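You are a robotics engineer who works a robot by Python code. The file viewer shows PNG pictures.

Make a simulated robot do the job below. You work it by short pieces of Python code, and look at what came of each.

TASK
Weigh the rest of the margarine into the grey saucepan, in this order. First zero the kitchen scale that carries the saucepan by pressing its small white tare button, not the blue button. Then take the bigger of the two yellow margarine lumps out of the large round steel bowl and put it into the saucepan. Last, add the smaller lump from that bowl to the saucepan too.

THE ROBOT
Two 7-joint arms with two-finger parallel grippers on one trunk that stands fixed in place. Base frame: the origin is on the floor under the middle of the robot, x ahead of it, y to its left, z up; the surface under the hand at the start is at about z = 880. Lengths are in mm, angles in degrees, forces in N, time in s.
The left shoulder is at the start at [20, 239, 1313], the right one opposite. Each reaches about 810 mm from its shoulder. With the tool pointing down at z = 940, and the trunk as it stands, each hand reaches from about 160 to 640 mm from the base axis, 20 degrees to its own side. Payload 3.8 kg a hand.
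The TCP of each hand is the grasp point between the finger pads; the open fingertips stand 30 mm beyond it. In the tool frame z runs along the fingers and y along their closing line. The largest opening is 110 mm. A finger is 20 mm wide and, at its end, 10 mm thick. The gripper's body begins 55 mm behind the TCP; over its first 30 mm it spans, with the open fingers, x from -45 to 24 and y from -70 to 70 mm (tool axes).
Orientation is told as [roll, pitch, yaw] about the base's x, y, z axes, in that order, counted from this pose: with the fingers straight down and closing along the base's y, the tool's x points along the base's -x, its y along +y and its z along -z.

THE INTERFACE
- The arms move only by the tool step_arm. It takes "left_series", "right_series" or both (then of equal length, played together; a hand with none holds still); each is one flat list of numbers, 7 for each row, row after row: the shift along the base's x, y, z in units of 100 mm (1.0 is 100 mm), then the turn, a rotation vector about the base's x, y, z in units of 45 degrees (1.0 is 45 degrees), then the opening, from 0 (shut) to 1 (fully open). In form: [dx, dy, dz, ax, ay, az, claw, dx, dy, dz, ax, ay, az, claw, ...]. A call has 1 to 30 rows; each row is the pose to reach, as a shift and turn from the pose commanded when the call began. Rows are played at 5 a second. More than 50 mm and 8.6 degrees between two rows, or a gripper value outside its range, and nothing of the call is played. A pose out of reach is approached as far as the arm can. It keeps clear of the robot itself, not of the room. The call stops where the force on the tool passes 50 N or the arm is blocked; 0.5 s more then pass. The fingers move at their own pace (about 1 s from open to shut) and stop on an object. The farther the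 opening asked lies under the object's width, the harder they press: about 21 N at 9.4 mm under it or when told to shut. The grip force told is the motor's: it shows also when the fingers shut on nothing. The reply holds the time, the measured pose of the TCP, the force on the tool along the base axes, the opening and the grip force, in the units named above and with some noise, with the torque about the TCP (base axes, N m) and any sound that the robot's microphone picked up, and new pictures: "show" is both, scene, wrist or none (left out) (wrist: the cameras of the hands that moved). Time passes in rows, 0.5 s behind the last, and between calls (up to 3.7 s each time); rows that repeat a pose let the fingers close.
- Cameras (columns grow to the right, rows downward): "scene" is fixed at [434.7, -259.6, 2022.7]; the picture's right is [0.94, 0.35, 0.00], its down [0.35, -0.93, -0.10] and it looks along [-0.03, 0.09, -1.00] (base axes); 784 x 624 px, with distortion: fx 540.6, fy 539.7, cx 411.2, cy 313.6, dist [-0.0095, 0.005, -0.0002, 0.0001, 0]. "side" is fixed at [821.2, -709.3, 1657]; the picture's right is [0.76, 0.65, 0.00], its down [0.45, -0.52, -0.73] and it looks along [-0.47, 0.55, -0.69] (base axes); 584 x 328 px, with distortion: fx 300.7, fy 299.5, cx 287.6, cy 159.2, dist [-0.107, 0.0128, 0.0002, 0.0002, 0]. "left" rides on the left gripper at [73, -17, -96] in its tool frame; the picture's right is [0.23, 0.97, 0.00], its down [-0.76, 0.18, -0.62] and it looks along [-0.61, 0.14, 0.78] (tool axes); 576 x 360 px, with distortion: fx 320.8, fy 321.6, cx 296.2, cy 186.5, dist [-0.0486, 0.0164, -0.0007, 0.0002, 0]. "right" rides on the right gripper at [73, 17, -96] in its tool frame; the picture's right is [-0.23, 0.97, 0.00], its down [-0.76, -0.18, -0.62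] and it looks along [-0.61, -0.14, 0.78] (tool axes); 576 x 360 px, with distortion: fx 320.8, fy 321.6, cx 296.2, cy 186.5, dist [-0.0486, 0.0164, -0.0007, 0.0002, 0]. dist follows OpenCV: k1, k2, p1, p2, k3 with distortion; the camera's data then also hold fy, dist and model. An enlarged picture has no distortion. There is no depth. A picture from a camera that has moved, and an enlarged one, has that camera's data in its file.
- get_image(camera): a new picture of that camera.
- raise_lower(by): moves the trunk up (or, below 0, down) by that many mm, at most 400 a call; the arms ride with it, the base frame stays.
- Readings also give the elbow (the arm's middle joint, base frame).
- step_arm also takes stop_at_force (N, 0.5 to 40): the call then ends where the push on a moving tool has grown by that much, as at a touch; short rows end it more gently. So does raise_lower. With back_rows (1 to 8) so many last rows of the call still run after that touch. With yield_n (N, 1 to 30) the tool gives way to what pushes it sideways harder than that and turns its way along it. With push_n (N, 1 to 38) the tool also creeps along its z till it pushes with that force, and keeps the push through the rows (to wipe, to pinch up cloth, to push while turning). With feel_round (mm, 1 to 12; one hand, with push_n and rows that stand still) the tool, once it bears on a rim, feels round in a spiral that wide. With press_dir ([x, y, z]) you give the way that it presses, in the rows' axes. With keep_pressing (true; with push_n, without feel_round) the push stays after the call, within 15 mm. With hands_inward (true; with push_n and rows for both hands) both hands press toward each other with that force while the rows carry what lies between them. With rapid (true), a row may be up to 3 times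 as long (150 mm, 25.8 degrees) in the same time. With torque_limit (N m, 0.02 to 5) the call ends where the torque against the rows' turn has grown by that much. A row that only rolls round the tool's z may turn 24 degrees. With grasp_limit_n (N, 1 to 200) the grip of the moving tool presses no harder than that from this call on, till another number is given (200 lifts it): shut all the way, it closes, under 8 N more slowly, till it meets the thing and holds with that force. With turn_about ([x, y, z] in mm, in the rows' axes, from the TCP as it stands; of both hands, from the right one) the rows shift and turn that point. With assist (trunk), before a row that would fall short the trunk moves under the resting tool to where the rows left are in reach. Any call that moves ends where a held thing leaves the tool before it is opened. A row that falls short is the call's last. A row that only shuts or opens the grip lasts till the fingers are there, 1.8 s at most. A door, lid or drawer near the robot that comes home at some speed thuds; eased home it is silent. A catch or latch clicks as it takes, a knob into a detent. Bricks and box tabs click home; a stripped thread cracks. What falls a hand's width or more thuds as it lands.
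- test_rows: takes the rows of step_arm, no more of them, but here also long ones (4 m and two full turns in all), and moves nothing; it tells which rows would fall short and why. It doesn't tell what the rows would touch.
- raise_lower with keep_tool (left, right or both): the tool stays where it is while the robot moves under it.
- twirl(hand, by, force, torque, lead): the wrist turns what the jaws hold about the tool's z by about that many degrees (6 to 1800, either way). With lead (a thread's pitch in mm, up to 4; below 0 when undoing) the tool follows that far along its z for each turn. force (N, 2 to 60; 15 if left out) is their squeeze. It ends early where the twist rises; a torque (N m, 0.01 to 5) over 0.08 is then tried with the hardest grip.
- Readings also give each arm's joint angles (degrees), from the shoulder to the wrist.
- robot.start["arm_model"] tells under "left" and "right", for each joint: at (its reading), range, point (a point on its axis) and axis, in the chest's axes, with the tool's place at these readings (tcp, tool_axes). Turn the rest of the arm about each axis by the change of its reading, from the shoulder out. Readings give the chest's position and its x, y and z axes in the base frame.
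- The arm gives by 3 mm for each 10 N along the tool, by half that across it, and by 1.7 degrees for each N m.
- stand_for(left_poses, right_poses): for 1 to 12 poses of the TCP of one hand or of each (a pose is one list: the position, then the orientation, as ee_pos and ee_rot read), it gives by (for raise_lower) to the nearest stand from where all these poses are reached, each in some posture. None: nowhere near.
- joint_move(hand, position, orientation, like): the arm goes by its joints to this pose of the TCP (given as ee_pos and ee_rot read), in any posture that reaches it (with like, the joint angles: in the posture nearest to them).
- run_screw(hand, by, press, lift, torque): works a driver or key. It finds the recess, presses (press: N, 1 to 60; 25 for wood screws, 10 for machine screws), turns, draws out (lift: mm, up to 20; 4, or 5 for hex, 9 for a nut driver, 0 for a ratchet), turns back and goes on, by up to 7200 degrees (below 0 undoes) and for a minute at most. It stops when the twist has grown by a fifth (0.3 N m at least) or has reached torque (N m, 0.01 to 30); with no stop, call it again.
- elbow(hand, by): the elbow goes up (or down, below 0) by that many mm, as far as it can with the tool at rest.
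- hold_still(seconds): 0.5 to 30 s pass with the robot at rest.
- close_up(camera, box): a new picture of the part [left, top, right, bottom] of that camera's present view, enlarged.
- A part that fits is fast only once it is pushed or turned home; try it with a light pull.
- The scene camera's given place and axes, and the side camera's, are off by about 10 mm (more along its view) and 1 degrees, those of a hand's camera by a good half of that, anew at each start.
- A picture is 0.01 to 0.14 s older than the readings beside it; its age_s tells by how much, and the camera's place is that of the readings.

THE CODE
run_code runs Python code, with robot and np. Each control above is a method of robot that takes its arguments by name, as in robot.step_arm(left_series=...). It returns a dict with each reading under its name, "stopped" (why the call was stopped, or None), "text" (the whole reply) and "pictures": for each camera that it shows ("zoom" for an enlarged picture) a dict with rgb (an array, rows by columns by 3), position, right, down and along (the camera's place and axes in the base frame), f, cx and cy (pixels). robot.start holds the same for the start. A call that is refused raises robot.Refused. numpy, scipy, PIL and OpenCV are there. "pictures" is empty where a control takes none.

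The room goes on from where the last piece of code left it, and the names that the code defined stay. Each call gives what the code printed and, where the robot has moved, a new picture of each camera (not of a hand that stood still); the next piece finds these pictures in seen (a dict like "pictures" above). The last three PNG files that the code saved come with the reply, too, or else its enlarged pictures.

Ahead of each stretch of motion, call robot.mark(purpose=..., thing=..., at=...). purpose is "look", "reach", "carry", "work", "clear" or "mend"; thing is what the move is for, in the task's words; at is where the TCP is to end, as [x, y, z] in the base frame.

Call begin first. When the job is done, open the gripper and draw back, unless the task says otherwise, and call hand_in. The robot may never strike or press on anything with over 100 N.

Request:
begin()

```text
The code runs in /workdir/runs/start0.
clock: 0.0
left_ee_pos: [357.7, -3.3, 1265.6]
left_ee_rot: [0.0, -0.2, 0.0]
left_contact_force: [0.1, 0.5, 0.5]
left_torque: [0.0, 0.01, 0.02]
left_grip_width: 110.2
left_grasp_force: 0.0
left_joint angles: [102.8, 13.8, -78.7, 101.6, -74.8, 101.3, -89.5]
left_elbow: [331.2, 289.8, 1392.1]
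right_ee_pos: [348.1, -339.5, 1270.3]
right_ee_rot: [0.0, -0.1, -0.1]
right_contact_force: [-0.7, -0.6, 0.5]
right_torque: [-0.03, -0.02, 0.01]
right_grip_width: 110.1
right_grasp_force: 0.1
right_joint angles: [-13.4, 126.8, 22.0, 117.3, 124.3, -78.5, 35.4]
right_elbow: [95.8, -490.6, 1503.6]
trunk travel left (down, up): [-410.0, 160.0]
chest position: [0.6, -0.4, 1313.6]
chest axes: [[1.0, 0.0, 0.0], [0.0, 1.0, 0.0], [0.0, 0.0, 1.0]]
at 0 s; pictures: scene, right, left, side
```

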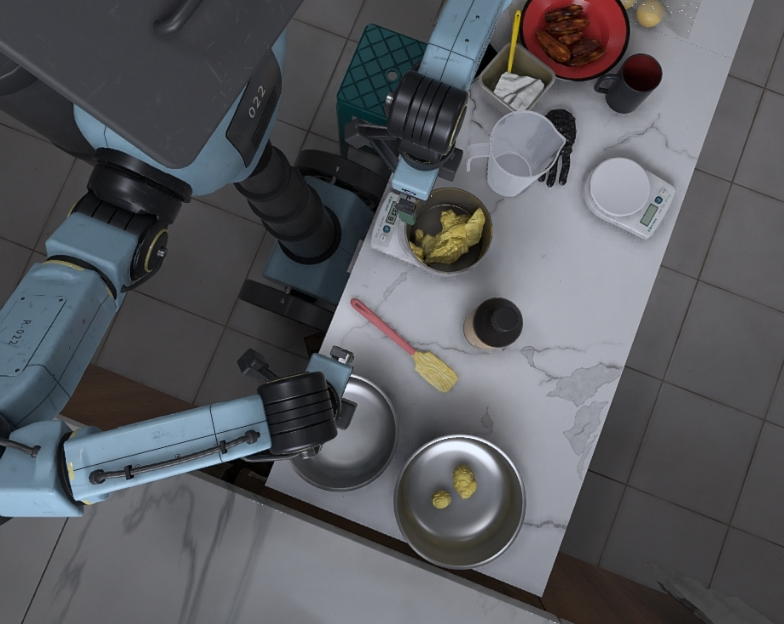

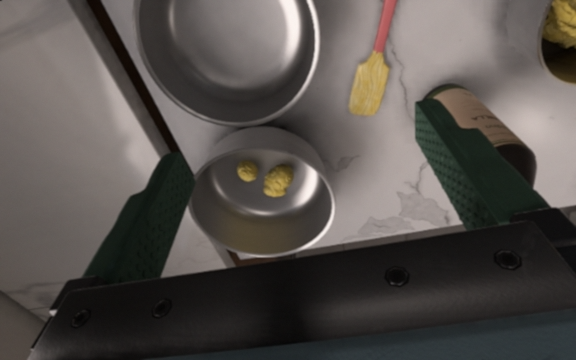

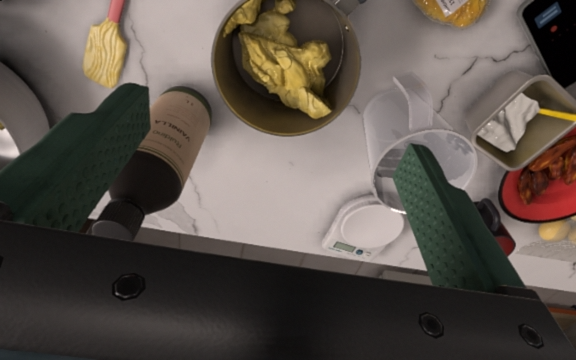

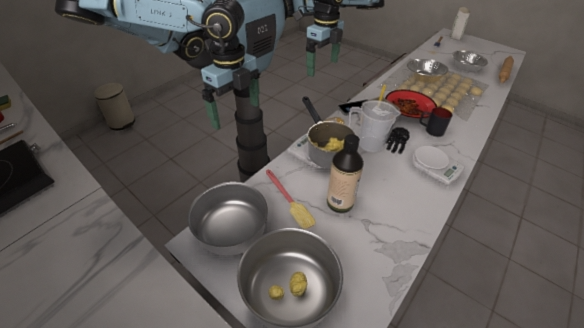

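```python
from PIL import Image
import cv2
print(robot.start.keys())
for k,v in robot.start['pictures'].items():
    print(k,{a:(b if a!='rgb' else b.shape) for a,b in v.items()})
r=robot.close_up(camera='scene',box=[350,160,510,290]); z1=r['pictures']['zoom']
r=robot.close_up(camera='side',box=[280,85,400,185]); z2=r['pictures']['zoom']
r=robot.close_up(camera='scene',box=[385,425,535,575]); z3=r['pictures']['zoom']
print({a:(b if a!='rgb' else b.shape) for a,b in z1.items()})
print(robot.start['arm_model'])
```

```text
dict_keys(['stopped', 'text', 'clock', 'left_ee_pos', 'left_ee_rot', 'left_contact_force', 'left_torque', 'left_grip_width', 'left_grasp_force', 'left_joint angles', 'left_elbow', 'right_ee_pos', 'right_ee_rot', 'right_contact_force', 'right_torque', 'right_grip_width', 'right_grasp_force', 'right_joint angles', 'right_elbow', 'trunk travel left (down, up)', 'chest position', 'chest axes', 'pictures', 'arm_model'])
scene {'position': array([ 434.7, -259.6, 2022.7]), 'right': array([0.9365, 0.3505, 0.    ]), 'down': array([ 0.3489, -0.9321, -0.0969]), 'along': array([-0.034 ,  0.0907, -0.9953]), 'f': 540.6, 'cx': 411.2, 'cy': 313.6, 'fy': 539.7, 'dist': array([-0.0095,  0.005 , -0.0002,  0.0001,  0.    ]), 'model': 'radial', 'age_s': 0.052, 'rgb': (624, 784, 3)}
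right {'position': array([ 277.2, -323.7, 1365. ]), 'right': array([0.2276, 0.9738, 0.0012]), 'down': array([ 0.7606, -0.1785,  0.6242]), 'along': array([ 0.608 , -0.1412, -0.7813]), 'f': 320.8, 'cx': 296.2, 'cy': 186.5, 'fy': 321.6, 'dist': array([-0.0486,  0.0164, -0.0007,  0.0002,  0.    ]), 'model': 'radial', 'age_s': 0.017, 'rgb': (360, 576, 3)}
left {'position': array([ 284.7,  -20.1, 1360.8]), 'right': array([-0.2267,  0.9739,  0.0015]), 'down': array([0.7617, 0.1764, 0.6234]), 'along': array([ 0.6069,  0.1424, -0.7818]), 'f': 320.8, 'cx': 296.2, 'cy': 186.5, 'fy': 321.6, 'dist': array([-0.0486,  0.0164, -0.0007,  0.0002,  0.    ]), 'model': 'radial', 'age_s': 0.027, 'rgb': (360, 576, 3)}
side {'position': array([ 821.2, -709.3, 1657. ]), 'right': array([0.761 , 0.6488, 0.    ]), 'down': array([ 0.445 , -0.5219, -0.7277]), 'along': array([-0.4721,  0.5538, -0.6858]), 'f': 300.7, 'cx': 287.6, 'cy': 159.2, 'fy': 299.5, 'dist': array([-0.107 ,  0.0128,  0.0002,  0.0002,  0.    ]), 'model': 'radial', 'age_s': 0.047, 'rgb': (328, 584, 3)}
{'position': array([ 434.7, -259.6, 2022.7]), 'right': array([0.9365, 0.3505, 0.    ]), 'down': array([ 0.3489, -0.9321, -0.0969]), 'along': array([-0.034 ,  0.0907, -0.9953]), 'f': 2612.3, 'cx': 300.9, 'cy': 744.0, 'age_s': 0.052, 'rgb': (630, 784, 3)}
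{'left': {'at': [102.77, 13.83, -78.66, 101.64, -74.77, 101.25, -89.47], 'range': [[-66.0, 170.0], [-23.0, 147.0], [-147.0, 147.0], [2.0, 144.0], [-164.0, 164.0], [-115.0, 115.0], [-172.0, 172.0]], 'point': [[20.0, 169.8, 0.0], [20.0, 238.8, 0.0], [111.6, 261.9, 20.8], [330.8, 287.7, 76.4], [358.4, 195.6, 102.7], [356.4, -2.9, 142.2], [356.5, -2.9, 87.2]], 'axis': [[0.0, -1.0, 0.0], [-0.221, 0.0, 0.9753], [-0.947, -0.2391, -0.2146], [0.2626, -0.1909, -0.9458], [0.0097, 0.9807, -0.1952], [1.0, -0.0095, 0.0018], [-0.0018, 0.0001, 1.0]], 'slides': [False, False, False, False, False, False, False], 'tcp': [356.8, -2.9, -47.8], 'tool_axes': [[-1.0, 0.0003, -0.0018], [0.0003, 1.0, -0.0001], [0.0018, -0.0001, -1.0]]}, 'right': {'at': [-13.43, 126.81, 22.0, 117.25, 124.31, -78.5, 35.37], 'range': [[-66.0, 170.0], [-23.0, 147.0], [-147.0, 147.0], [2.0, 144.0], [-164.0, 164.0], [-115.0, 115.0], [-172.0, 172.0]], 'point': [[20.0, -169.8, 0.0], [20.0, -238.8, 0.0], [33.5, -316.3, 56.4], [93.6, -490.3, 190.1], [186.6, -454.4, 187.6], [348.5, -339.8, 147.3], [348.5, -339.8, 92.3]], 'axis': [[0.0, -1.0, 0.0], [-0.9727, 0.0, 0.2323], [0.1392, -0.8007, 0.5827], [-0.192, 0.5555, 0.8091], [0.7999, 0.5662, -0.1989], [0.5778, -0.8162, 0.0008], [0.0008, -0.0003, -1.0]], 'slides': [False, False, False, False, False, False, False], 'tcp': [348.6, -339.9, -42.7], 'tool_axes': [[-1.0, 0.0012, -0.0008], [0.0012, 1.0, -0.0003], [0.0008, -0.0003, -1.0]]}}
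at 0 s; pictures: 002_zoom.png, 003_zoom.png, 004_zoom.png
```

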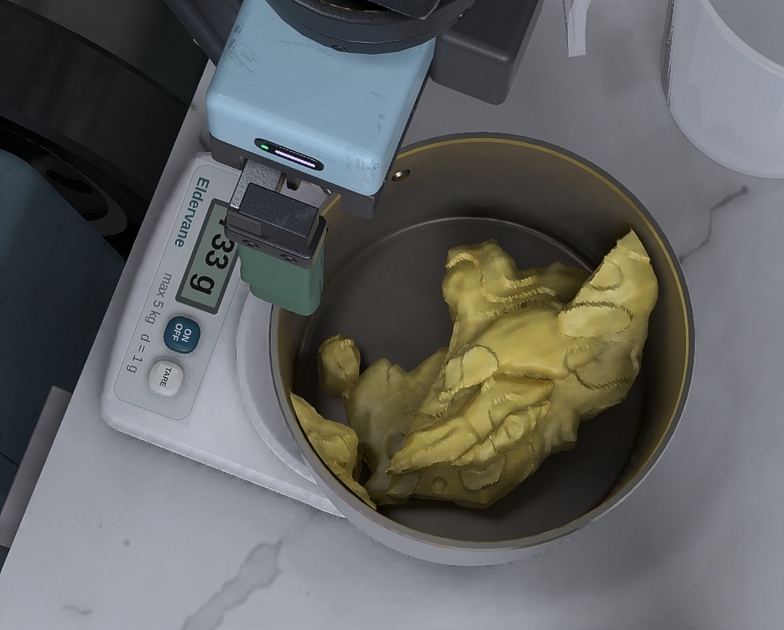

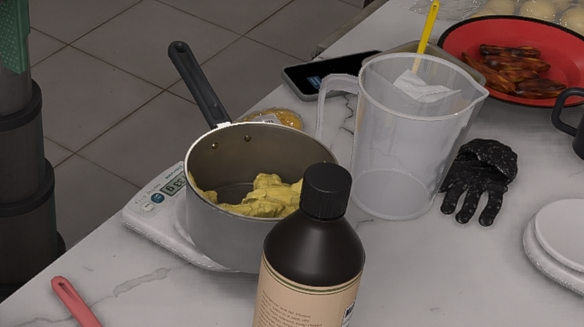

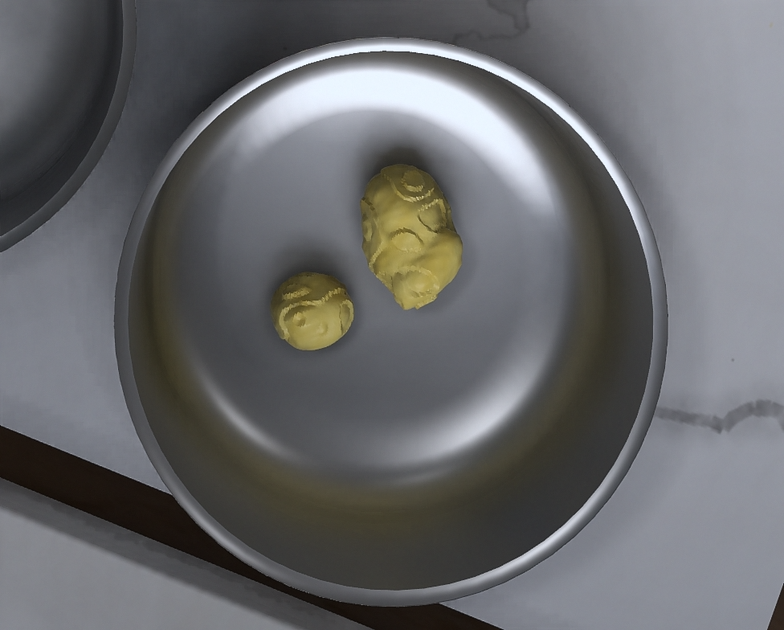

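```python
def ray(c,u,v):
    fy=c.get('fy',c['f'])
    if 'dist' in c:
        K=np.array([[c['f'],0,c['cx']],[0,fy,c['cy']],[0,0,1.]])
        x,y=cv2.undistortPoints(np.array([[[u,v]]],float),K,np.array(c['dist'],float))[0,0]
    else:
        x,y=(u-c['cx'])/c['f'],(v-c['cy'])/fy
    d=np.array(c['along'])+x*np.array(c['right'])+y*np.array(c['down'])
    return np.array(c['position'],float),d/np.linalg.norm(d)
def onz(c,u,v,z):
    p,d=ray(c,u,v); return p+d*(z-p[2])/d[2]
def tri(*obs):
    A=np.zeros((3,3));b=np.zeros(3);rs=[ray(*o) for o in obs]
    for p,d in rs:
        M=np.eye(3)-np.outer(d,d);A+=M;b+=M@p
    x=np.linalg.solve(A,b)
    return x.round(1),[round(float(np.linalg.norm(np.cross(x-p,d))),1) for p,d in rs]
def proj(c,P):
    q=np.array(P,float)-c['position']
    x,y,z=q@c['right'],q@c['down'],q@c['along']
    x/=z;y/=z
    if 'dist' in c:
        k1,k2,p1,p2,k3=c['dist'];r2=x*x+y*y;s=1+k1*r2+k2*r2*r2
        x,y=x*s+2*p1*x*y+p2*(r2+2*x*x),y*s+p1*(r2+2*y*y)+2*p2*x*y
    return np.array([c['cx']+c['f']*x,c['cy']+c.get('fy',c['f'])*y])
S0=robot.start['pictures']
print('tare',tri((z1,166,378),(z2,147.5,207.5)))
print('onoff',tri((z1,181,334),(z2,157.5,197.5)))
z4=robot.close_up(camera='side',box=[225,218,355,328])['pictures']['zoom']
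z5=robot.close_up(camera='right',box=[170,115,360,265])['pictures']['zoom']
z6=robot.close_up(camera='left',box=[190,0,400,145])['pictures']['zoom']
```

```text
tare (array([283.7, -27.5, 898.4]), [1.0, 1.0])
onoff (array([283. ,  -7.5, 900.8]), [1.1, 1.1])
at 0 s; pictures: 005_zoom.png, 006_zoom.png, 007_zoom.png
```

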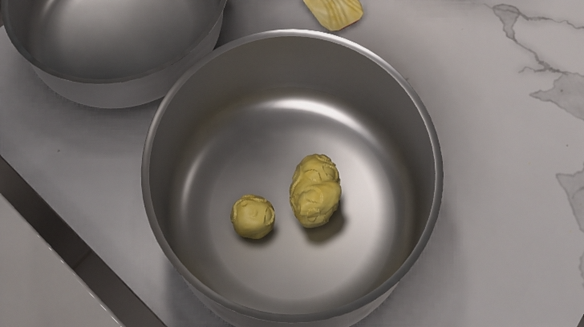

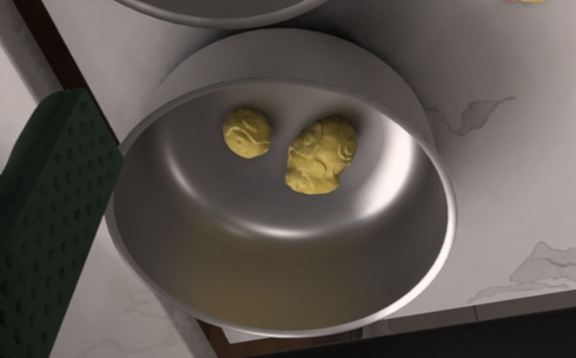

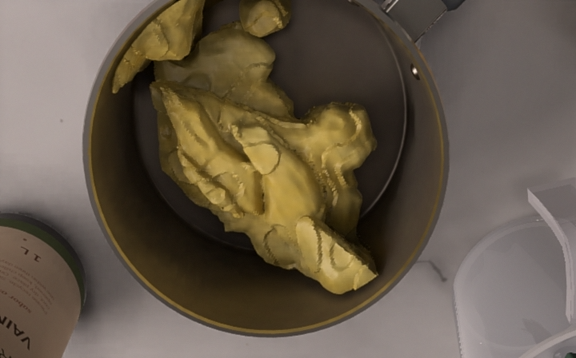

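```python
print('small',tri((z3,313,311),(z4,253,216),(z5,247,133)),tri((z3,313,311),(z4,253,216)))
print('big',tri((z3,411,236),(z4,315,190),(z5,321,155)),tri((z3,411,236),(z4,315,190)))
from scipy.optimize import least_squares
def fitcircle(obs,x0):
    def f(x):
        return [np.linalg.norm(onz(c,u,v,x[2])[:2]-x[:2])-x[3] for c,pts in obs for u,v in pts]
    r=least_squares(f,x0); return r.x.round(1),np.round(r.fun,1)
print('bowl',fitcircle([(z3,[(115,320),(390,38),(667,320),(390,606),(195,120),(590,522)]),(z4,[(142,175),(295,29),(442,175),(190,70),(400,278)]),(z5,[(106,205),(280,78),(457,215),(290,337)])],[630,-490,990,125]))
print('pan',fitcircle([(z1,[(270,340),(482,132),(694,340),(482,549),(632,193),(331,488)]),(z2,[(184,165),(258,122),(335,160),(240,218)]),(z6,[(83,150),(448,150),(270,336),(390,287),(130,275)])],[400,-20,1000,80]))
print('bottle top',tri((S0['scene'],505,320),(z2,327,177)))
print('handle end side', [onz(z2,178,47,z).round() for z in (980,1000,1020,1040)])
print('handle root',tri((z2,224,124),(z6,415,22)))
print('rivet',tri((z1,401,175),(z2,246,139),(z6,415,71)))
print('spatula hole',tri((S0['scene'],357,304),(z2,63,287)))
print('marg tip',tri((z1,633,232),(z6,377,273)))
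print('marg tip2',tri((z1,390,468),(z6,152,84)))
print('marg oval',tri((z1,472,366),(z6,262,152)))
print('small ball',tri((z1,339,360),(z6,265,13)))
for z in (895,):
  for uv in [(400,164),(415,309),(362,235),(462,250),(272,311),(354,311)]: print(uv,onz(z3,*uv,z).round(1))
```

```text
small (array([ 591.5, -489.9,  886.4]), [5.0, 3.7, 1.4]) (array([ 590.8, -490.2,  883.8]), [4.3, 4.3])
big (array([ 621.7, -438.1,  893.2]), [4.0, 3.5, 0.7]) (array([ 621.6, -438.5,  893.8]), [3.7, 3.7])
bowl (array([ 612.5, -460. ,  977.8,  123.2]), array([ 5.9, -2. , -3.8,  4.2,  2.5,  0.3, -1.7,  3.8,  4.3, -1.3,  2.5,
       -5. , -4.5, -1.8, -3.2]))
pan (array([ 409.7,    4.3, 1004.8,   82.8]), array([ -1.3,   6.7,   4.3,  -3.3,   7.4,  -3.3,  -1.6,   1.7,   2.4,
         2.3,   6.6,  -5.4,  -7.7, -10.7,   1.8]))
bottle top (array([ 552. , -136.1, 1155.9]), [2.3, 2.3])
handle end side [array([169., 172., 980.]), array([ 188.,  146., 1000.]), array([ 207.,  120., 1020.]), array([ 227.,   94., 1040.])]
handle root (array([ 331.3,   44.1, 1003.8]), [2.1, 2.1])
rivet (array([353.8,  60. , 985. ]), [7.5, 1.2, 8.4])
spatula hole (array([ 280.3, -176. ,  875.9]), [0.5, 0.5])
marg tip (array([450.8,  72.3, 980.5]), [7.4, 7.4])
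marg tip2 (array([387.7, -54.5, 988. ]), [8.6, 8.6])
marg oval (array([ 4.063e+02, -8.000e-01,  9.771e+02]), [6.9, 6.9])
small ball (array([352.3, -12.2, 959.1]), [6.9, 6.9])
(400, 164) [ 601.8 -410.3  895. ]
(415, 309) [ 632.2 -472.5  895. ]
(362, 235) [ 596.  -448.6  895. ]
(462, 250) [ 644.1 -438.2  895. ]
(272, 311) [ 567.4 -497.7  895. ]
(354, 311) [ 604.7 -483.8  895. ]
at 0 s; pictures: none, as the robot has not moved
```

```python
from scipy.spatial.transform import Rotation as Rot, Slerp
from scipy.interpolate import PchipInterpolator
R0=np.diag([-1.,1,-1])
def RM(rpy): return Rot.from_euler('xyz',rpy,degrees=True).as_matrix()@R0
cmd={'left':dict(p=np.array(robot.start['left_ee_pos']),r=np.array([0,-0.1,0.]),g=1.0),
     'right':dict(p=np.array(robot.start['right_ee_pos']),r=np.array([0,-0.1,0.]),g=1.0)}
def plan(hand,wps,step=35,astep=6.5,n=None,ease=True):
    c=cmd[hand]
    P=np.array([c['p']]+[w[0] for w in wps],float)
    Rc=Rot.from_euler('xyz',c['r'],degrees=True)
    V=np.array([[0,0,0]]+[(Rot.from_euler('xyz',w[1],degrees=True)*Rc.inv()).as_rotvec(degrees=True) for w in wps])
    G=np.array([c['g']]+[w[2] for w in wps])
    d=np.maximum(np.maximum(np.linalg.norm(np.diff(P,axis=0),axis=1)/step,np.linalg.norm(np.diff(V,axis=0),axis=1)/astep),1e-3)
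    s=np.r_[0,np.cumsum(d)]
    f=PchipInterpolator(s,np.c_[P-P[0],V,G])
    if n is None: n=max(2,int(np.ceil(s[-1]*1.3)))
    t=np.arange(1,n+1)/n
    if ease: t=0.4*t+0.6*(3*t**2-2*t**3)
    X=f(t*s[-1])
    X[:,:3]/=100;X[:,3:6]/=45;X[:,6]=np.clip(X[:,6],0,1)
    return X
def show(r,hand):
    print('stopped',r['stopped'],'t',r.get('clock'))
    for k in ('ee_pos','ee_rot','contact_force','grip_width','grasp_force','joint angles','elbow'): print(' ',k,r.get(hand+'_'+k))
def go(hand,wps,kw={},**k):
    X=plan(hand,wps,**k)
    r=robot.step_arm(**{hand+'_series':X.ravel().tolist()},**kw)
    if r['stopped'] is None:
        cmd[hand]=dict(p=np.array(wps[-1][0],float),r=np.array(wps[-1][1],float),g=wps[-1][2])
    else:
        cmd[hand]=dict(p=np.array(r[hand+'_ee_pos']),r=np.array(r[hand+'_ee_rot']),g=wps[-1][2])
    print(len(X),'rows');print(r['text'])
    return r
def test(hand,wps,**k):
    X=plan(hand,wps,**k);print(len(X),robot.test_rows(**{hand+'_series':X.ravel().tolist()})['text'])
rp=[0,-20,10]
tz=RM(rp)[:,2];btn=np.array([284,-31,899.])
print(tz)
test('left',[(btn-tz*110,rp,0),(btn-tz*28,rp,0)])
for yaw in (20,-70,-30):
  test('right',[([600,-430,1080],[0,0,yaw],.7),([621,-440,905],[0,0,yaw],.7)])
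print(robot.stand_for(right_poses=[[621,-440,905,0,0,20],[590,-490,905,0,0,20],[400,0,1010,0,0,20]])['text'])
print(robot.stand_for(right_poses=[[621,-440,905,0,0,-70],[590,-490,905,0,0,-70],[400,0,1010,0,0,0]])['text'])
print(robot.stand_for(right_poses=[[621,-440,905,0,0,110],[590,-490,905,0,0,110],[400,0,1010,0,0,110]])['text'])
```

```text
[ 0.33682409  0.05939117 -0.93969262]
14 every row is in reach
19 right hand would fall short: row 10, 11, 12, 13, 14, 15, 16, 17, 18, 19 (row 10: joint 1, 2 at its end (1 is at the shoulder); short by 12.0 mm and 0.0 degrees; no clear posture reaches the last pose from here; with assist the robot looks for a place from which the rows are in reach)
21 right hand would fall short: row 12, 13, 14, 15, 16, 17, 18, 19, 20, 21 (row 12: joint 1, 2 at its end (1 is at the shoulder); short by 25.0 mm and 3.0 degrees; no clear posture reaches the last pose from here; with assist the robot looks for a place from which the rows are in reach)
19 right hand would fall short: row 10, 11, 12, 13, 14, 15, 16, 17, 18, 19 (row 10: joint 1, 2 at its end (1 is at the shoulder); short by 12.0 mm and 1.0 degrees; no clear posture reaches the last pose from here; with assist the robot looks for a place from which the rows are in reach)
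by: None
by: None
by: None
at 0 s; pictures: scene, side
```

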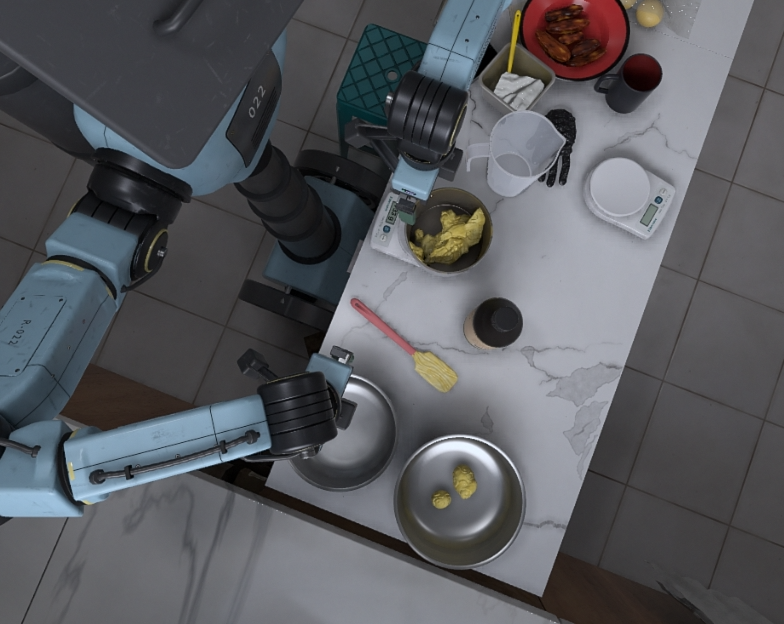

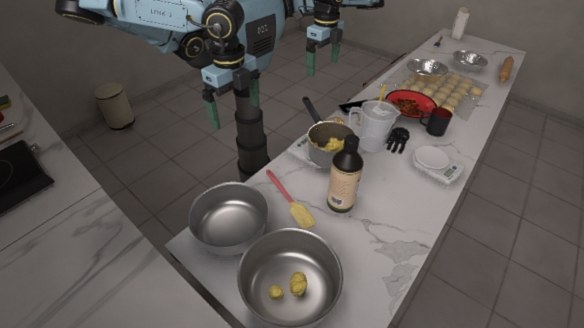

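```python
def lean(yaw,tilt,toward):
    a=np.radians(toward);ax=np.array([-np.sin(a),np.cos(a),0])
    return (Rot.from_rotvec(ax*tilt,degrees=True)*Rot.from_euler('z',yaw,degrees=True)).as_euler('xyz',degrees=True)
print(RM(lean(0,20,180))[:,2])
for yaw in (-68,112):
  for tilt,tw in ((8,160),(12,160),(16,160),(20,160),(25,160),(15,130),(20,130),(25,130),(30,130)):
    o=lean(yaw,tilt,tw);R=RM(o)
    p=np.array([620,-440,885.])-R[:,2]*28
    cam=p+R@[73,17,-96]
    print(yaw,tilt,tw,robot.stand_for(right_poses=[list(p)+list(o)])['text'],'cam',cam.round(),np.linalg.norm(cam[:2]-[612,-460]).round())
za=robot.close_up(camera='scene',box=[220,320,390,470])['pictures']['zoom']
zb=robot.close_up(camera='side',box=[170,0,370,140])['pictures']['zoom']
zc=robot.close_up(camera='scene',box=[330,80,490,230])['pictures']['zoom']
```

```text
[ 3.42020143e-01 -4.18853874e-17 -9.39692621e-01]
-68 8 160 by: None cam [ 593. -360. 1003.] 102.0
-68 12 160 by: -200.0 cam [ 585. -357.  999.] 106.0
-68 16 160 by: -200.0 cam [ 578. -355.  994.] 111.0
-68 20 160 by: -200.0 cam [ 571. -352.  989.] 115.0
-68 25 160 by: -200.0 cam [ 562. -349.  982.] 121.0
-68 15 130 by: -200.0 cam [ 589. -343.  988.] 119.0
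-68 20 130 by: -200.0 cam [ 584. -336.  980.] 127.0
-68 25 130 by: -200.0 cam [ 579. -330.  970.] 134.0
-68 30 130 by: -200.0 cam [ 574. -325.  960.] 140.0
112 8 160 by: None cam [ 615. -508. 1013.] 48.0
112 12 160 by: -200.0 cam [ 607. -505. 1014.] 45.0
112 16 160 by: -200.0 cam [ 598. -502. 1014.] 44.0
112 20 160 by: -200.0 cam [ 590. -499. 1014.] 45.0
112 25 160 by: -200.0 cam [ 579. -495. 1013.] 48.0
112 15 130 by: -200.0 cam [ 610. -488. 1021.] 28.0
112 20 130 by: -200.0 cam [ 602. -479. 1023.] 21.0
112 25 130 by: -200.0 cam [ 594. -469. 1025.] 20.0
112 30 130 by: -200.0 cam [ 586. -460. 1024.] 26.0
at 0 s; pictures: scene, side, 034_zoom.png, 035_zoom.png, 036_zoom.png
```

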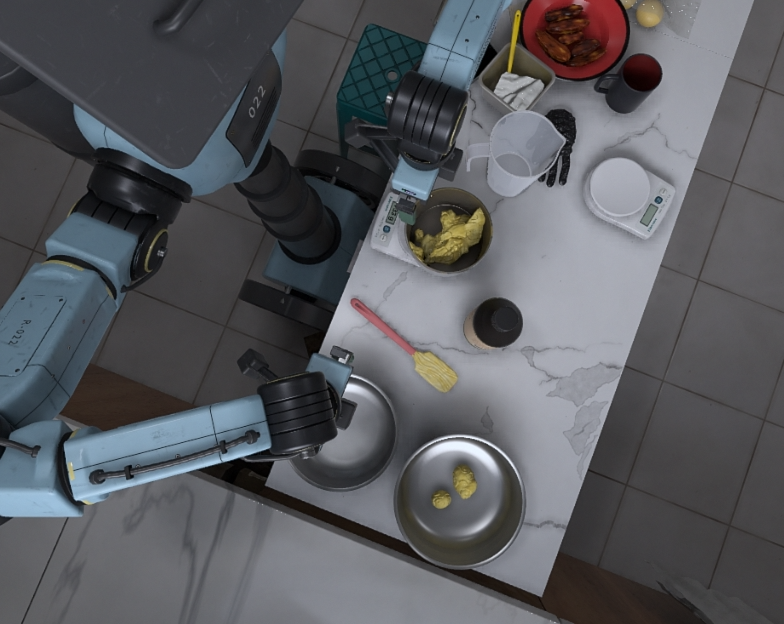

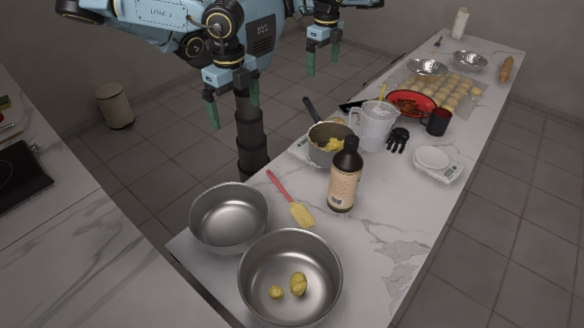

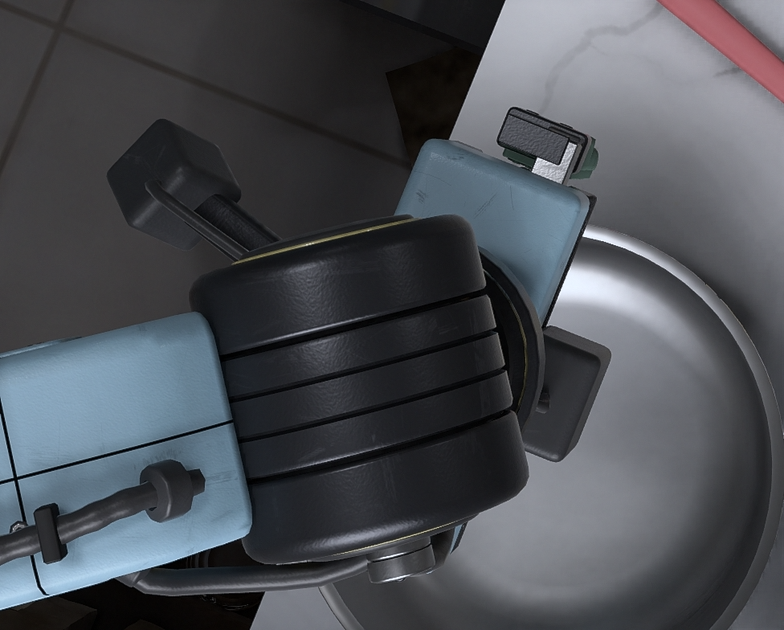

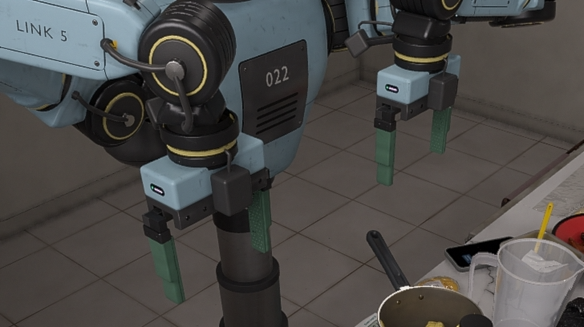

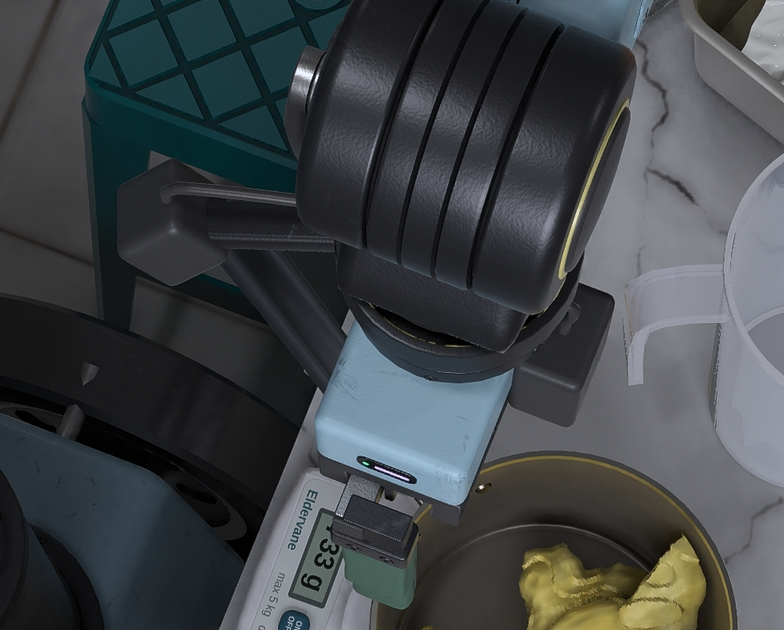

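```python
AM=robot.start['arm_model']
def fk(hand,q,zs=1313.6):
    m=AM[hand];R=np.eye(3);t=np.zeros(3);pts=[]
    for i in range(7):
        p=np.array(m['point'][i]);pts.append(R@p+t)
        Ri=Rot.from_rotvec(np.array(m['axis'][i])*np.radians(q[i]-m['at'][i])).as_matrix()
        t=t+R@(p-Ri@p);R=R@Ri
    o=np.array([0,0,zs])
    return R@m['tcp']+t+o,R@np.array(m['tool_axes']).T,np.array(pts)+o
def ik(hand,p,o,q0,zs=1313.6,w=0.02):
    rg=np.array(AM[hand]['range']);Rt=RM(o)
    def f(q):
        a,R,_=fk(hand,q,zs)
        return np.r_[a-p,Rot.from_matrix(R@Rt.T).as_rotvec(degrees=True)*3,w*(q-q0)]
    r=least_squares(f,np.clip(q0,rg[:,0]+4,rg[:,1]-4),bounds=(rg[:,0]+3,rg[:,1]-3))
    return r.x.round(0),np.linalg.norm(r.fun[:6]).round(1),fk(hand,r.x,zs)[2][3].round()
qs=np.array(robot.start['right_joint angles'])
for zs in (1313,1213,1163,1113):
  for tilt,tw in ((12,160),(18,150),(25,150)):
    o=lean(112,tilt,tw);p=np.array([620,-440,885.])-RM(o)[:,2]*28
    print(zs,tilt,'same',*ik('right',p,o,np.array([-60,140,22,40,124,-78,-120.]),zs),'| other',*ik('right',p,o,np.array([100,35,80,40,100,-78,-120.]),zs))
  print(zs,'pan',*ik('right',[400,0,980],[0,0,112],qs,zs),'|',*ik('right',[400,0,980],[0,0,112],np.array([100,10,80,90,100,-78,-40.]),zs))
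print('handle',tri((zc,195,205),(z2,178,47)))
print('chest 022',tri((S0['scene'],255,97),(zb,277,77)))
print('chest plate low',[onz(zb,298,120,z).round() for z in (1100,1150,1200)])
print('fingertip L -y',tri((z1,282,305),(zb,386,183)))
```

```text
1313 12 same [-63. 144.   7.  85. 119. -13. -88.] 125.7 [ 268. -425. 1406.] | other [69. 12. 95. 12. 95. 58. 43.] 1.9 [ 309. -333. 1201.]
1313 18 same [-63. 144.   8.  86.  98. -12. -69.] 122.4 [ 268. -425. 1406.] | other [ 74.   0. 111.  36.  85.  47.  29.] 0.1 [ 327. -267. 1215.]
1313 25 same [-63. 144.   7.  88.  74. -12. -46.] 119.1 [ 268. -425. 1406.] | other [ 79.  -4. 123.  49.  85.  34.  18.] 0.1 [ 334. -240. 1235.]
1313 pan [-63. 144.  42. 126.  85. -28. -27.] 159.5 [ 273. -412. 1417.] | [  43.    6.  -57.   93.   41. -110.  -49.] 0.0 [ 254. -248. 1089.]
1213 12 same [ -63.  144.   14.   75.  128.  -27. -100.] 61.3 [ 269. -422. 1308.] | other [ 87.  -1. 113.  43.  80.  61.  26.] 0.1 [ 342. -261. 1183.]
1213 18 same [-63. 144.  15.  78. 114. -25. -87.] 55.3 [ 269. -422. 1308.] | other [ 90.  -6. 118.  54.  79.  50.  20.] 0.1 [ 343. -231. 1197.]
1213 25 same [-63. 144.  15.  81.  97. -22. -71.] 48.4 [ 269. -422. 1308.] | other [ 94.  -9. 126.  64.  81.  38.  11.] 0.1 [ 343. -215. 1218.]
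1213 pan [-63. 144.  55. 124.  96. -41. -31.] 115.4 [ 273. -409. 1323.] | [  73.  -20.  144.    5.  161. -112.  -95.] 306.1 [ 308. -145. 1099.]
1163 12 same [ -63.  144.   20.   69.  130.  -37. -103.] 37.4 [ 270. -420. 1259.] | other [ 93.  -3. 113.  48.  78.  64.  24.] 0.1 [ 344. -251. 1166.]
1163 18 same [-63. 144.  21.  72. 118. -35. -93.] 29.8 [ 270. -420. 1260.] | other [ 95.  -8. 117.  58.  77.  54.  19.] 0.1 [ 343. -222. 1179.]
1163 25 same [-63. 144.  21.  76. 104. -31. -80.] 20.7 [ 270. -420. 1260.] | other [ 99. -10. 124.  67.  79.  42.  12.] 0.1 [ 340. -205. 1199.]
1163 pan [-63. 144.  63. 122. 101. -49. -32.] 100.7 [ 272. -407. 1276.] | [  78.  -20.  144.    5.  161. -112.  -98.] 313.1 [ 318. -145. 1078.]
1113 12 same [ -63.  144.   26.   63.  129.  -49. -106.] 20.2 [ 271. -418. 1211.] | other [106.  -8. 123.  75. -90. -52. 169.] 55.4 [ 335. -216. 1186.]
1113 18 same [-63. 144.  28.  66. 119. -47. -97.] 11.3 [ 271. -417. 1212.] | other [100.  -9. 114.  60.  75.  58.  20.] 0.0 [ 340. -216. 1156.]
1113 25 same [-63. 144.  28.  69. 108. -43. -88.] 0.0 [ 271. -417. 1212.] | other [104. -12. 121.  69.  77.  46.  13.] 0.0 [ 335. -197. 1175.]
1113 pan [-63. 144.  70. 120. 105. -56. -33.] 91.1 [ 272. -406. 1230.] | [  84.  -20.  144.    5.  161. -112. -101.] 319.5 [ 325. -145. 1060.]
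handle (array([184.6, 145.7, 998.7]), [3.1, 3.1])
chest 022 (array([  94.6,   15.6, 1295.9]), [2.2, 2.2])
chest plate low [array([-101.,  261., 1100.]), array([ -19.,  173., 1150.]), array([  64.,   86., 1200.])]
fingertip L -y (array([ 357.3,  -63.4, 1243.6]), [2.2, 2.2])
at 0 s; pictures: none, as the robot has not moved
```

```python
for zs in (1313,1263,1213,1163,1113):
  for tilt,tw in ((8,160),(12,160),(18,150),(25,150)):
    o=lean(112,tilt,tw);p=np.array([620,-440,885.])-RM(o)[:,2]*28
    print(zs,tilt,*ik('right',p,o,np.array([80,40,-80,40,80,-70,-120.]),zs))
  print(zs,'pan',*ik('right',[400,0,980],[0,0,112],np.array([80,10,-80,90,80,-95,-50.]),zs))
  print(zs,'tare',*ik('left',btn-tz*28,rp,np.array(robot.start['left_joint angles']),zs))
```

```text
1313 8 [  68.   22.  -78.   11.   81.  -60. -124.] 11.4 [ 309. -335. 1203.]
1313 12 [  68.   23.  -79.   11.   81.  -58. -123.] 2.0 [ 308. -335. 1201.]
1313 18 [  66.   33.  -84.   36.   73.  -55. -104.] 0.0 [ 283. -390. 1200.]
1313 25 [ 64.  38. -85.  48.  61. -51. -90.] 0.0 [ 265. -416. 1197.]
1313 pan [ 68.  14. -88.  93.  68. -88. -33.] 0.0 [ 316. -286. 1192.]
1313 tare [  69.    2. -113.  111. -135.   89.  -51.] 0.0 [ 317.  223. 1185.]
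1263 8 [  73.   23.  -79.   12.   82.  -67. -124.] 0.8 [ 316. -339. 1179.]
1263 12 [  71.   34.  -82.   34.   79.  -64. -111.] 0.0 [ 290. -394. 1175.]
1263 18 [ 70.  39. -85.  47.  71. -61. -99.] 0.0 [ 274. -419. 1175.]
1263 25 [ 68.  43. -85.  58.  61. -57. -88.] 0.0 [ 258. -438. 1171.]
1263 pan [ 72.  14. -85.  96.  73. -92. -31.] 0.0 [ 325. -289. 1166.]
1263 tare [  74.    2. -109.  117. -129.   93.  -50.] 0.0 [ 329.  223. 1167.]
1213 8 [  77.   33.  -81.   32.   80.  -73. -113.] 0.0 [ 299. -390. 1151.]
1213 12 [  75.   39.  -82.   43.   78.  -70. -106.] 0.0 [ 283. -417. 1149.]
1213 18 [ 75.  43. -84.  54.  71. -67. -97.] 0.0 [ 269. -435. 1148.]
1213 25 [ 73.  46. -84.  64.  62. -63. -88.] 0.0 [ 253. -452. 1143.]
1213 pan [ 76.  14. -82.  98.  78. -97. -30.] 0.0 [ 332. -290. 1142.]
1213 tare [  80.    2. -105.  121. -121.   96.  -49.] 0.0 [ 337.  223. 1151.]
1163 8 [  81.   36.  -82.   38.   80.  -79. -110.] 0.0 [ 294. -407. 1124.]
1163 12 [  80.   41.  -82.   48.   78.  -75. -105.] 0.0 [ 279. -428. 1122.]
1163 18 [ 79.  45. -83.  58.  71. -72. -96.] 0.0 [ 266. -444. 1120.]
1163 25 [ 77.  49. -83.  67.  63. -69. -89.] 0.0 [ 250. -461. 1115.]
1163 pan [  81.   14.  -79.   99.   83. -100.  -29.] 0.0 [ 337. -288. 1120.]
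1163 tare [  87.    2.  -99.  124. -113.   97.  -48.] 0.0 [ 342.  222. 1139.]
1113 8 [  86.   38.  -81.   40.   80.  -84. -110.] 0.0 [ 293. -412. 1097.]
1113 12 [  85.   42.  -82.   50.   78.  -81. -104.] 0.0 [ 278. -433. 1094.]
1113 18 [ 84.  46. -83.  60.  72. -78. -97.] 0.0 [ 266. -449. 1091.]
1113 25 [ 82.  50. -82.  69.  65. -74. -90.] 0.0 [ 250. -465. 1085.]
1113 pan [  86.   13.  -76.   98.   88. -104.  -28.] 0.0 [ 340. -284. 1099.]
1113 tare [  93.    2.  -94.  125. -104.   98.  -48.] 0.0 [ 343.  223. 1129.]
at 0 s; pictures: none, as the robot has not moved
```

```python
pre=btn-tz*105
robot.mark(purpose='reach',thing='small white tare button',at=pre.round().tolist())
r=robot.raise_lower(by=-100); print(r['text'])
for h in cmd: cmd[h]['p']=np.array(r[h+'_ee_pos'])
L1=robot.get_image(camera='left')['pictures']['left']
R1=robot.get_image(camera='right')['pictures']['right']
L1z=robot.close_up(camera='left',box=[170,0,420,190])['pictures']['zoom']
R1z=robot.close_up(camera='right',box=[160,160,350,290])['pictures']['zoom']
r=go('left',[([268,-30,1085],[0,-15,8],0),(pre,rp,0)])
L2z=robot.close_up(camera='left',box=[216,20,376,160])['pictures']['zoom']
```

```text
clock: 1.8
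left_ee_pos: [357.5, -2.6, 1165.6]
left_ee_rot: [0.0, -0.2, 0.0]
left_contact_force: [0.1, 0.2, 0.6]
left_torque: [-0.02, -0.03, -0.01]
left_grip_width: 110.2
left_grasp_force: 0.0
left_joint angles: [102.8, 13.8, -78.6, 101.6, -74.7, 101.3, -89.5]
left_elbow: [332.0, 288.2, 1288.5]
right_ee_pos: [348.0, -340.1, 1172.0]
right_ee_rot: [0.0, -0.2, -0.1]
right_contact_force: [0.8, -0.2, -1.0]
right_torque: [0.05, -0.01, 0.01]
right_grip_width: 110.1
right_grasp_force: 0.0
right_joint angles: [-13.4, 126.8, 22.1, 117.2, 124.3, -78.6, 35.4]
right_elbow: [90.5, -491.5, 1402.2]
trunk travel left (down, up): [-310.0, 260.0]
chest position: [0.1, -0.2, 1213.8]
chest axes: [[1.0, 0.0, 0.0001], [0.0, 1.0, -0.0001], [-0.0001, 0.0001, 1.0]]
8 rows
clock: 3.7
left_ee_pos: [247.5, -37.2, 996.5]
left_ee_rot: [-0.2, -19.9, 10.2]
left_contact_force: [0.7, -0.1, -0.1]
left_torque: [0.0, 0.0, 0.02]
left_grip_width: 0.0
left_grasp_force: 17.0
left_joint angles: [96.6, -2.1, -101.4, 126.3, -104.8, 91.6, -40.5]
left_elbow: [340.4, 197.2, 1246.7]
right_ee_pos: [349.6, -339.1, 1171.3]
right_ee_rot: [0.0, -0.2, -0.1]
right_contact_force: [0.0, 0.3, 0.0]
right_torque: [-0.01, 0.03, 0.04]
right_grip_width: 110.1
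right_grasp_force: 0.0
right_joint angles: [-13.4, 126.7, 22.1, 117.3, 124.3, -78.6, 35.4]
right_elbow: [94.2, -488.5, 1402.3]
left joints allow a turn about the tool's z of: [130.0, -220.0]
trunk travel left (down, up): [-310.0, 260.0]
chest position: [0.2, -0.3, 1213.8]
chest axes: [[1.0, 0.0, 0.0], [0.0, 1.0, 0.0], [0.0, 0.0, 1.0]]
at 4 s; pictures: scene, right, left, side, 041_zoom.png, 042_zoom.png, 044_zoom.png
```

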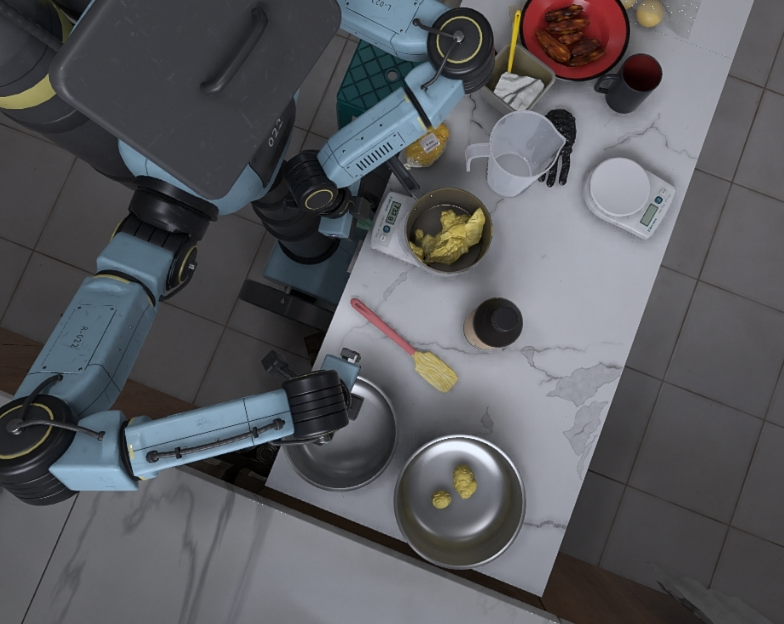

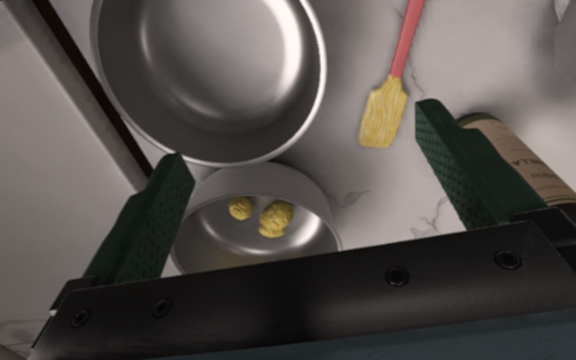

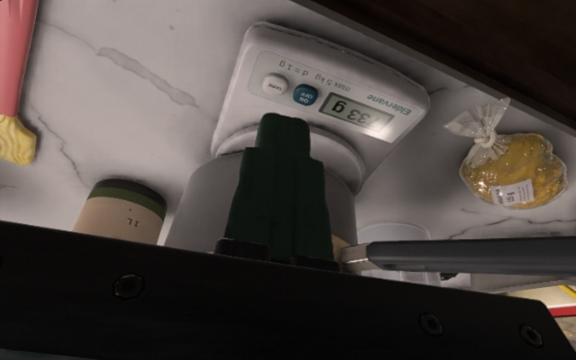

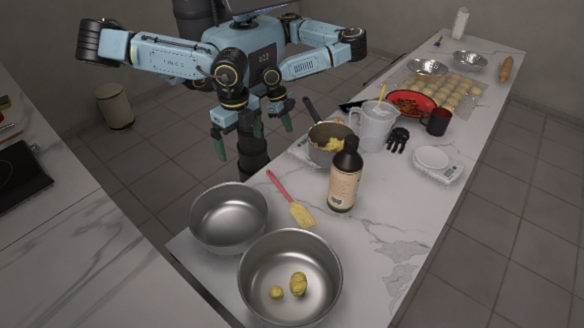

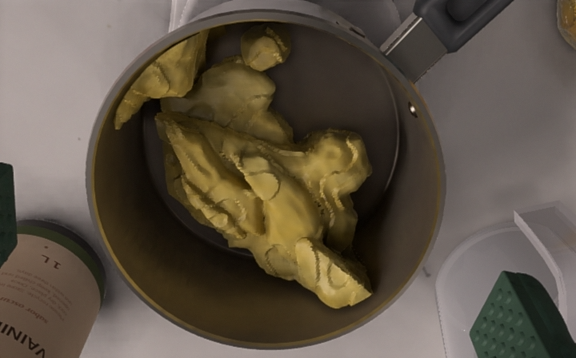

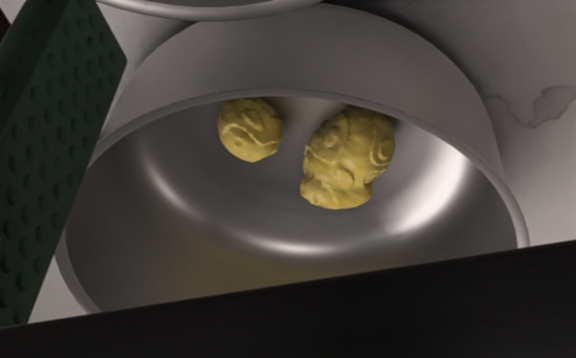

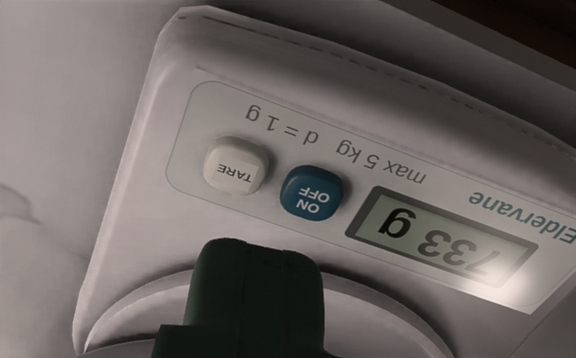

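```python
rL2=r
pL=np.array(r['left_ee_pos']);RL=RM(r['left_ee_rot'])
s2=robot.close_up(camera='scene',box=[320,170,450,274])['pictures']['zoom']
d2=robot.close_up(camera='side',box=[255,108,355,164])['pictures']['zoom']
L2=seen['left']
def draw(c,pts,name,sc=1):
    im=cv2.resize(c['rgb'],None,fx=sc,fy=sc,interpolation=cv2.INTER_CUBIC)
    im=(255*(im/255.)**0.7).astype(np.uint8)
    for P in pts:
        u=(proj(c,P)+.5)*sc-.5;cv2.circle(im,(int(round(u[0])),int(round(u[1]))),2,(255,0,0),-1)
    Image.fromarray(im).save(name)
tips=[pL+RL@[x,y,30] for x in (-10,10) for y in (-10,0,10)]
draw(s2,tips,'a.png');draw(d2,tips,'b.png',2);draw(L2z,tips,'c.png',2)
print([proj(L2z,t).round() for t in tips])
print('tare',tri((z1,166,378),(z2,147.5,207.5),(L2z,234,171)),tri((z1,166,378),(L2z,234,171)),tri((z2,147.5,207.5),(L2z,234,171)))
print('onoff',tri((z1,181,334),(z2,157.5,197.5),(L2z,311,198)))
for z in (895,900,905,910): print(z,onz(L2z,234,171,z).round(1),onz(L2z,311,198,z).round(1),onz(z1,166,378,z).round(1),onz(z1,181,334,z).round(1))
```

```text
[array([235., 341.]), array([288., 351.]), array([341., 361.]), array([257., 242.]), array([315., 254.]), array([372., 266.])]
tare (array([287.7, -36.8, 907.9]), [8.0, 1.8, 8.3]) (array([286. , -37.7, 910.7]), [8.0, 8.0]) (array([289.7, -41.8, 908.2]), [4.0, 4.0])
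onoff (array([286.8, -16.4, 908.5]), [7.9, 1.3, 8.7])
895 [297.9 -43.  895. ] [297.3 -21.3 895. ] [283.9 -26.2 895. ] [283.1  -5.4 895. ]
900 [293.6 -43.9 900. ] [293.  -22.9 900. ] [284.6 -27.2 900. ] [283.8  -6.6 900. ]
905 [289.3 -44.8 905. ] [288.7 -24.4 905. ] [285.3 -28.3 905. ] [284.5  -7.7 905. ]
910 [285.  -45.7 910. ] [284.4 -25.9 910. ] [285.9 -29.3 910. ] [285.1  -8.8 910. ]
at 4 s; pictures: a.png, b.png, c.png
```

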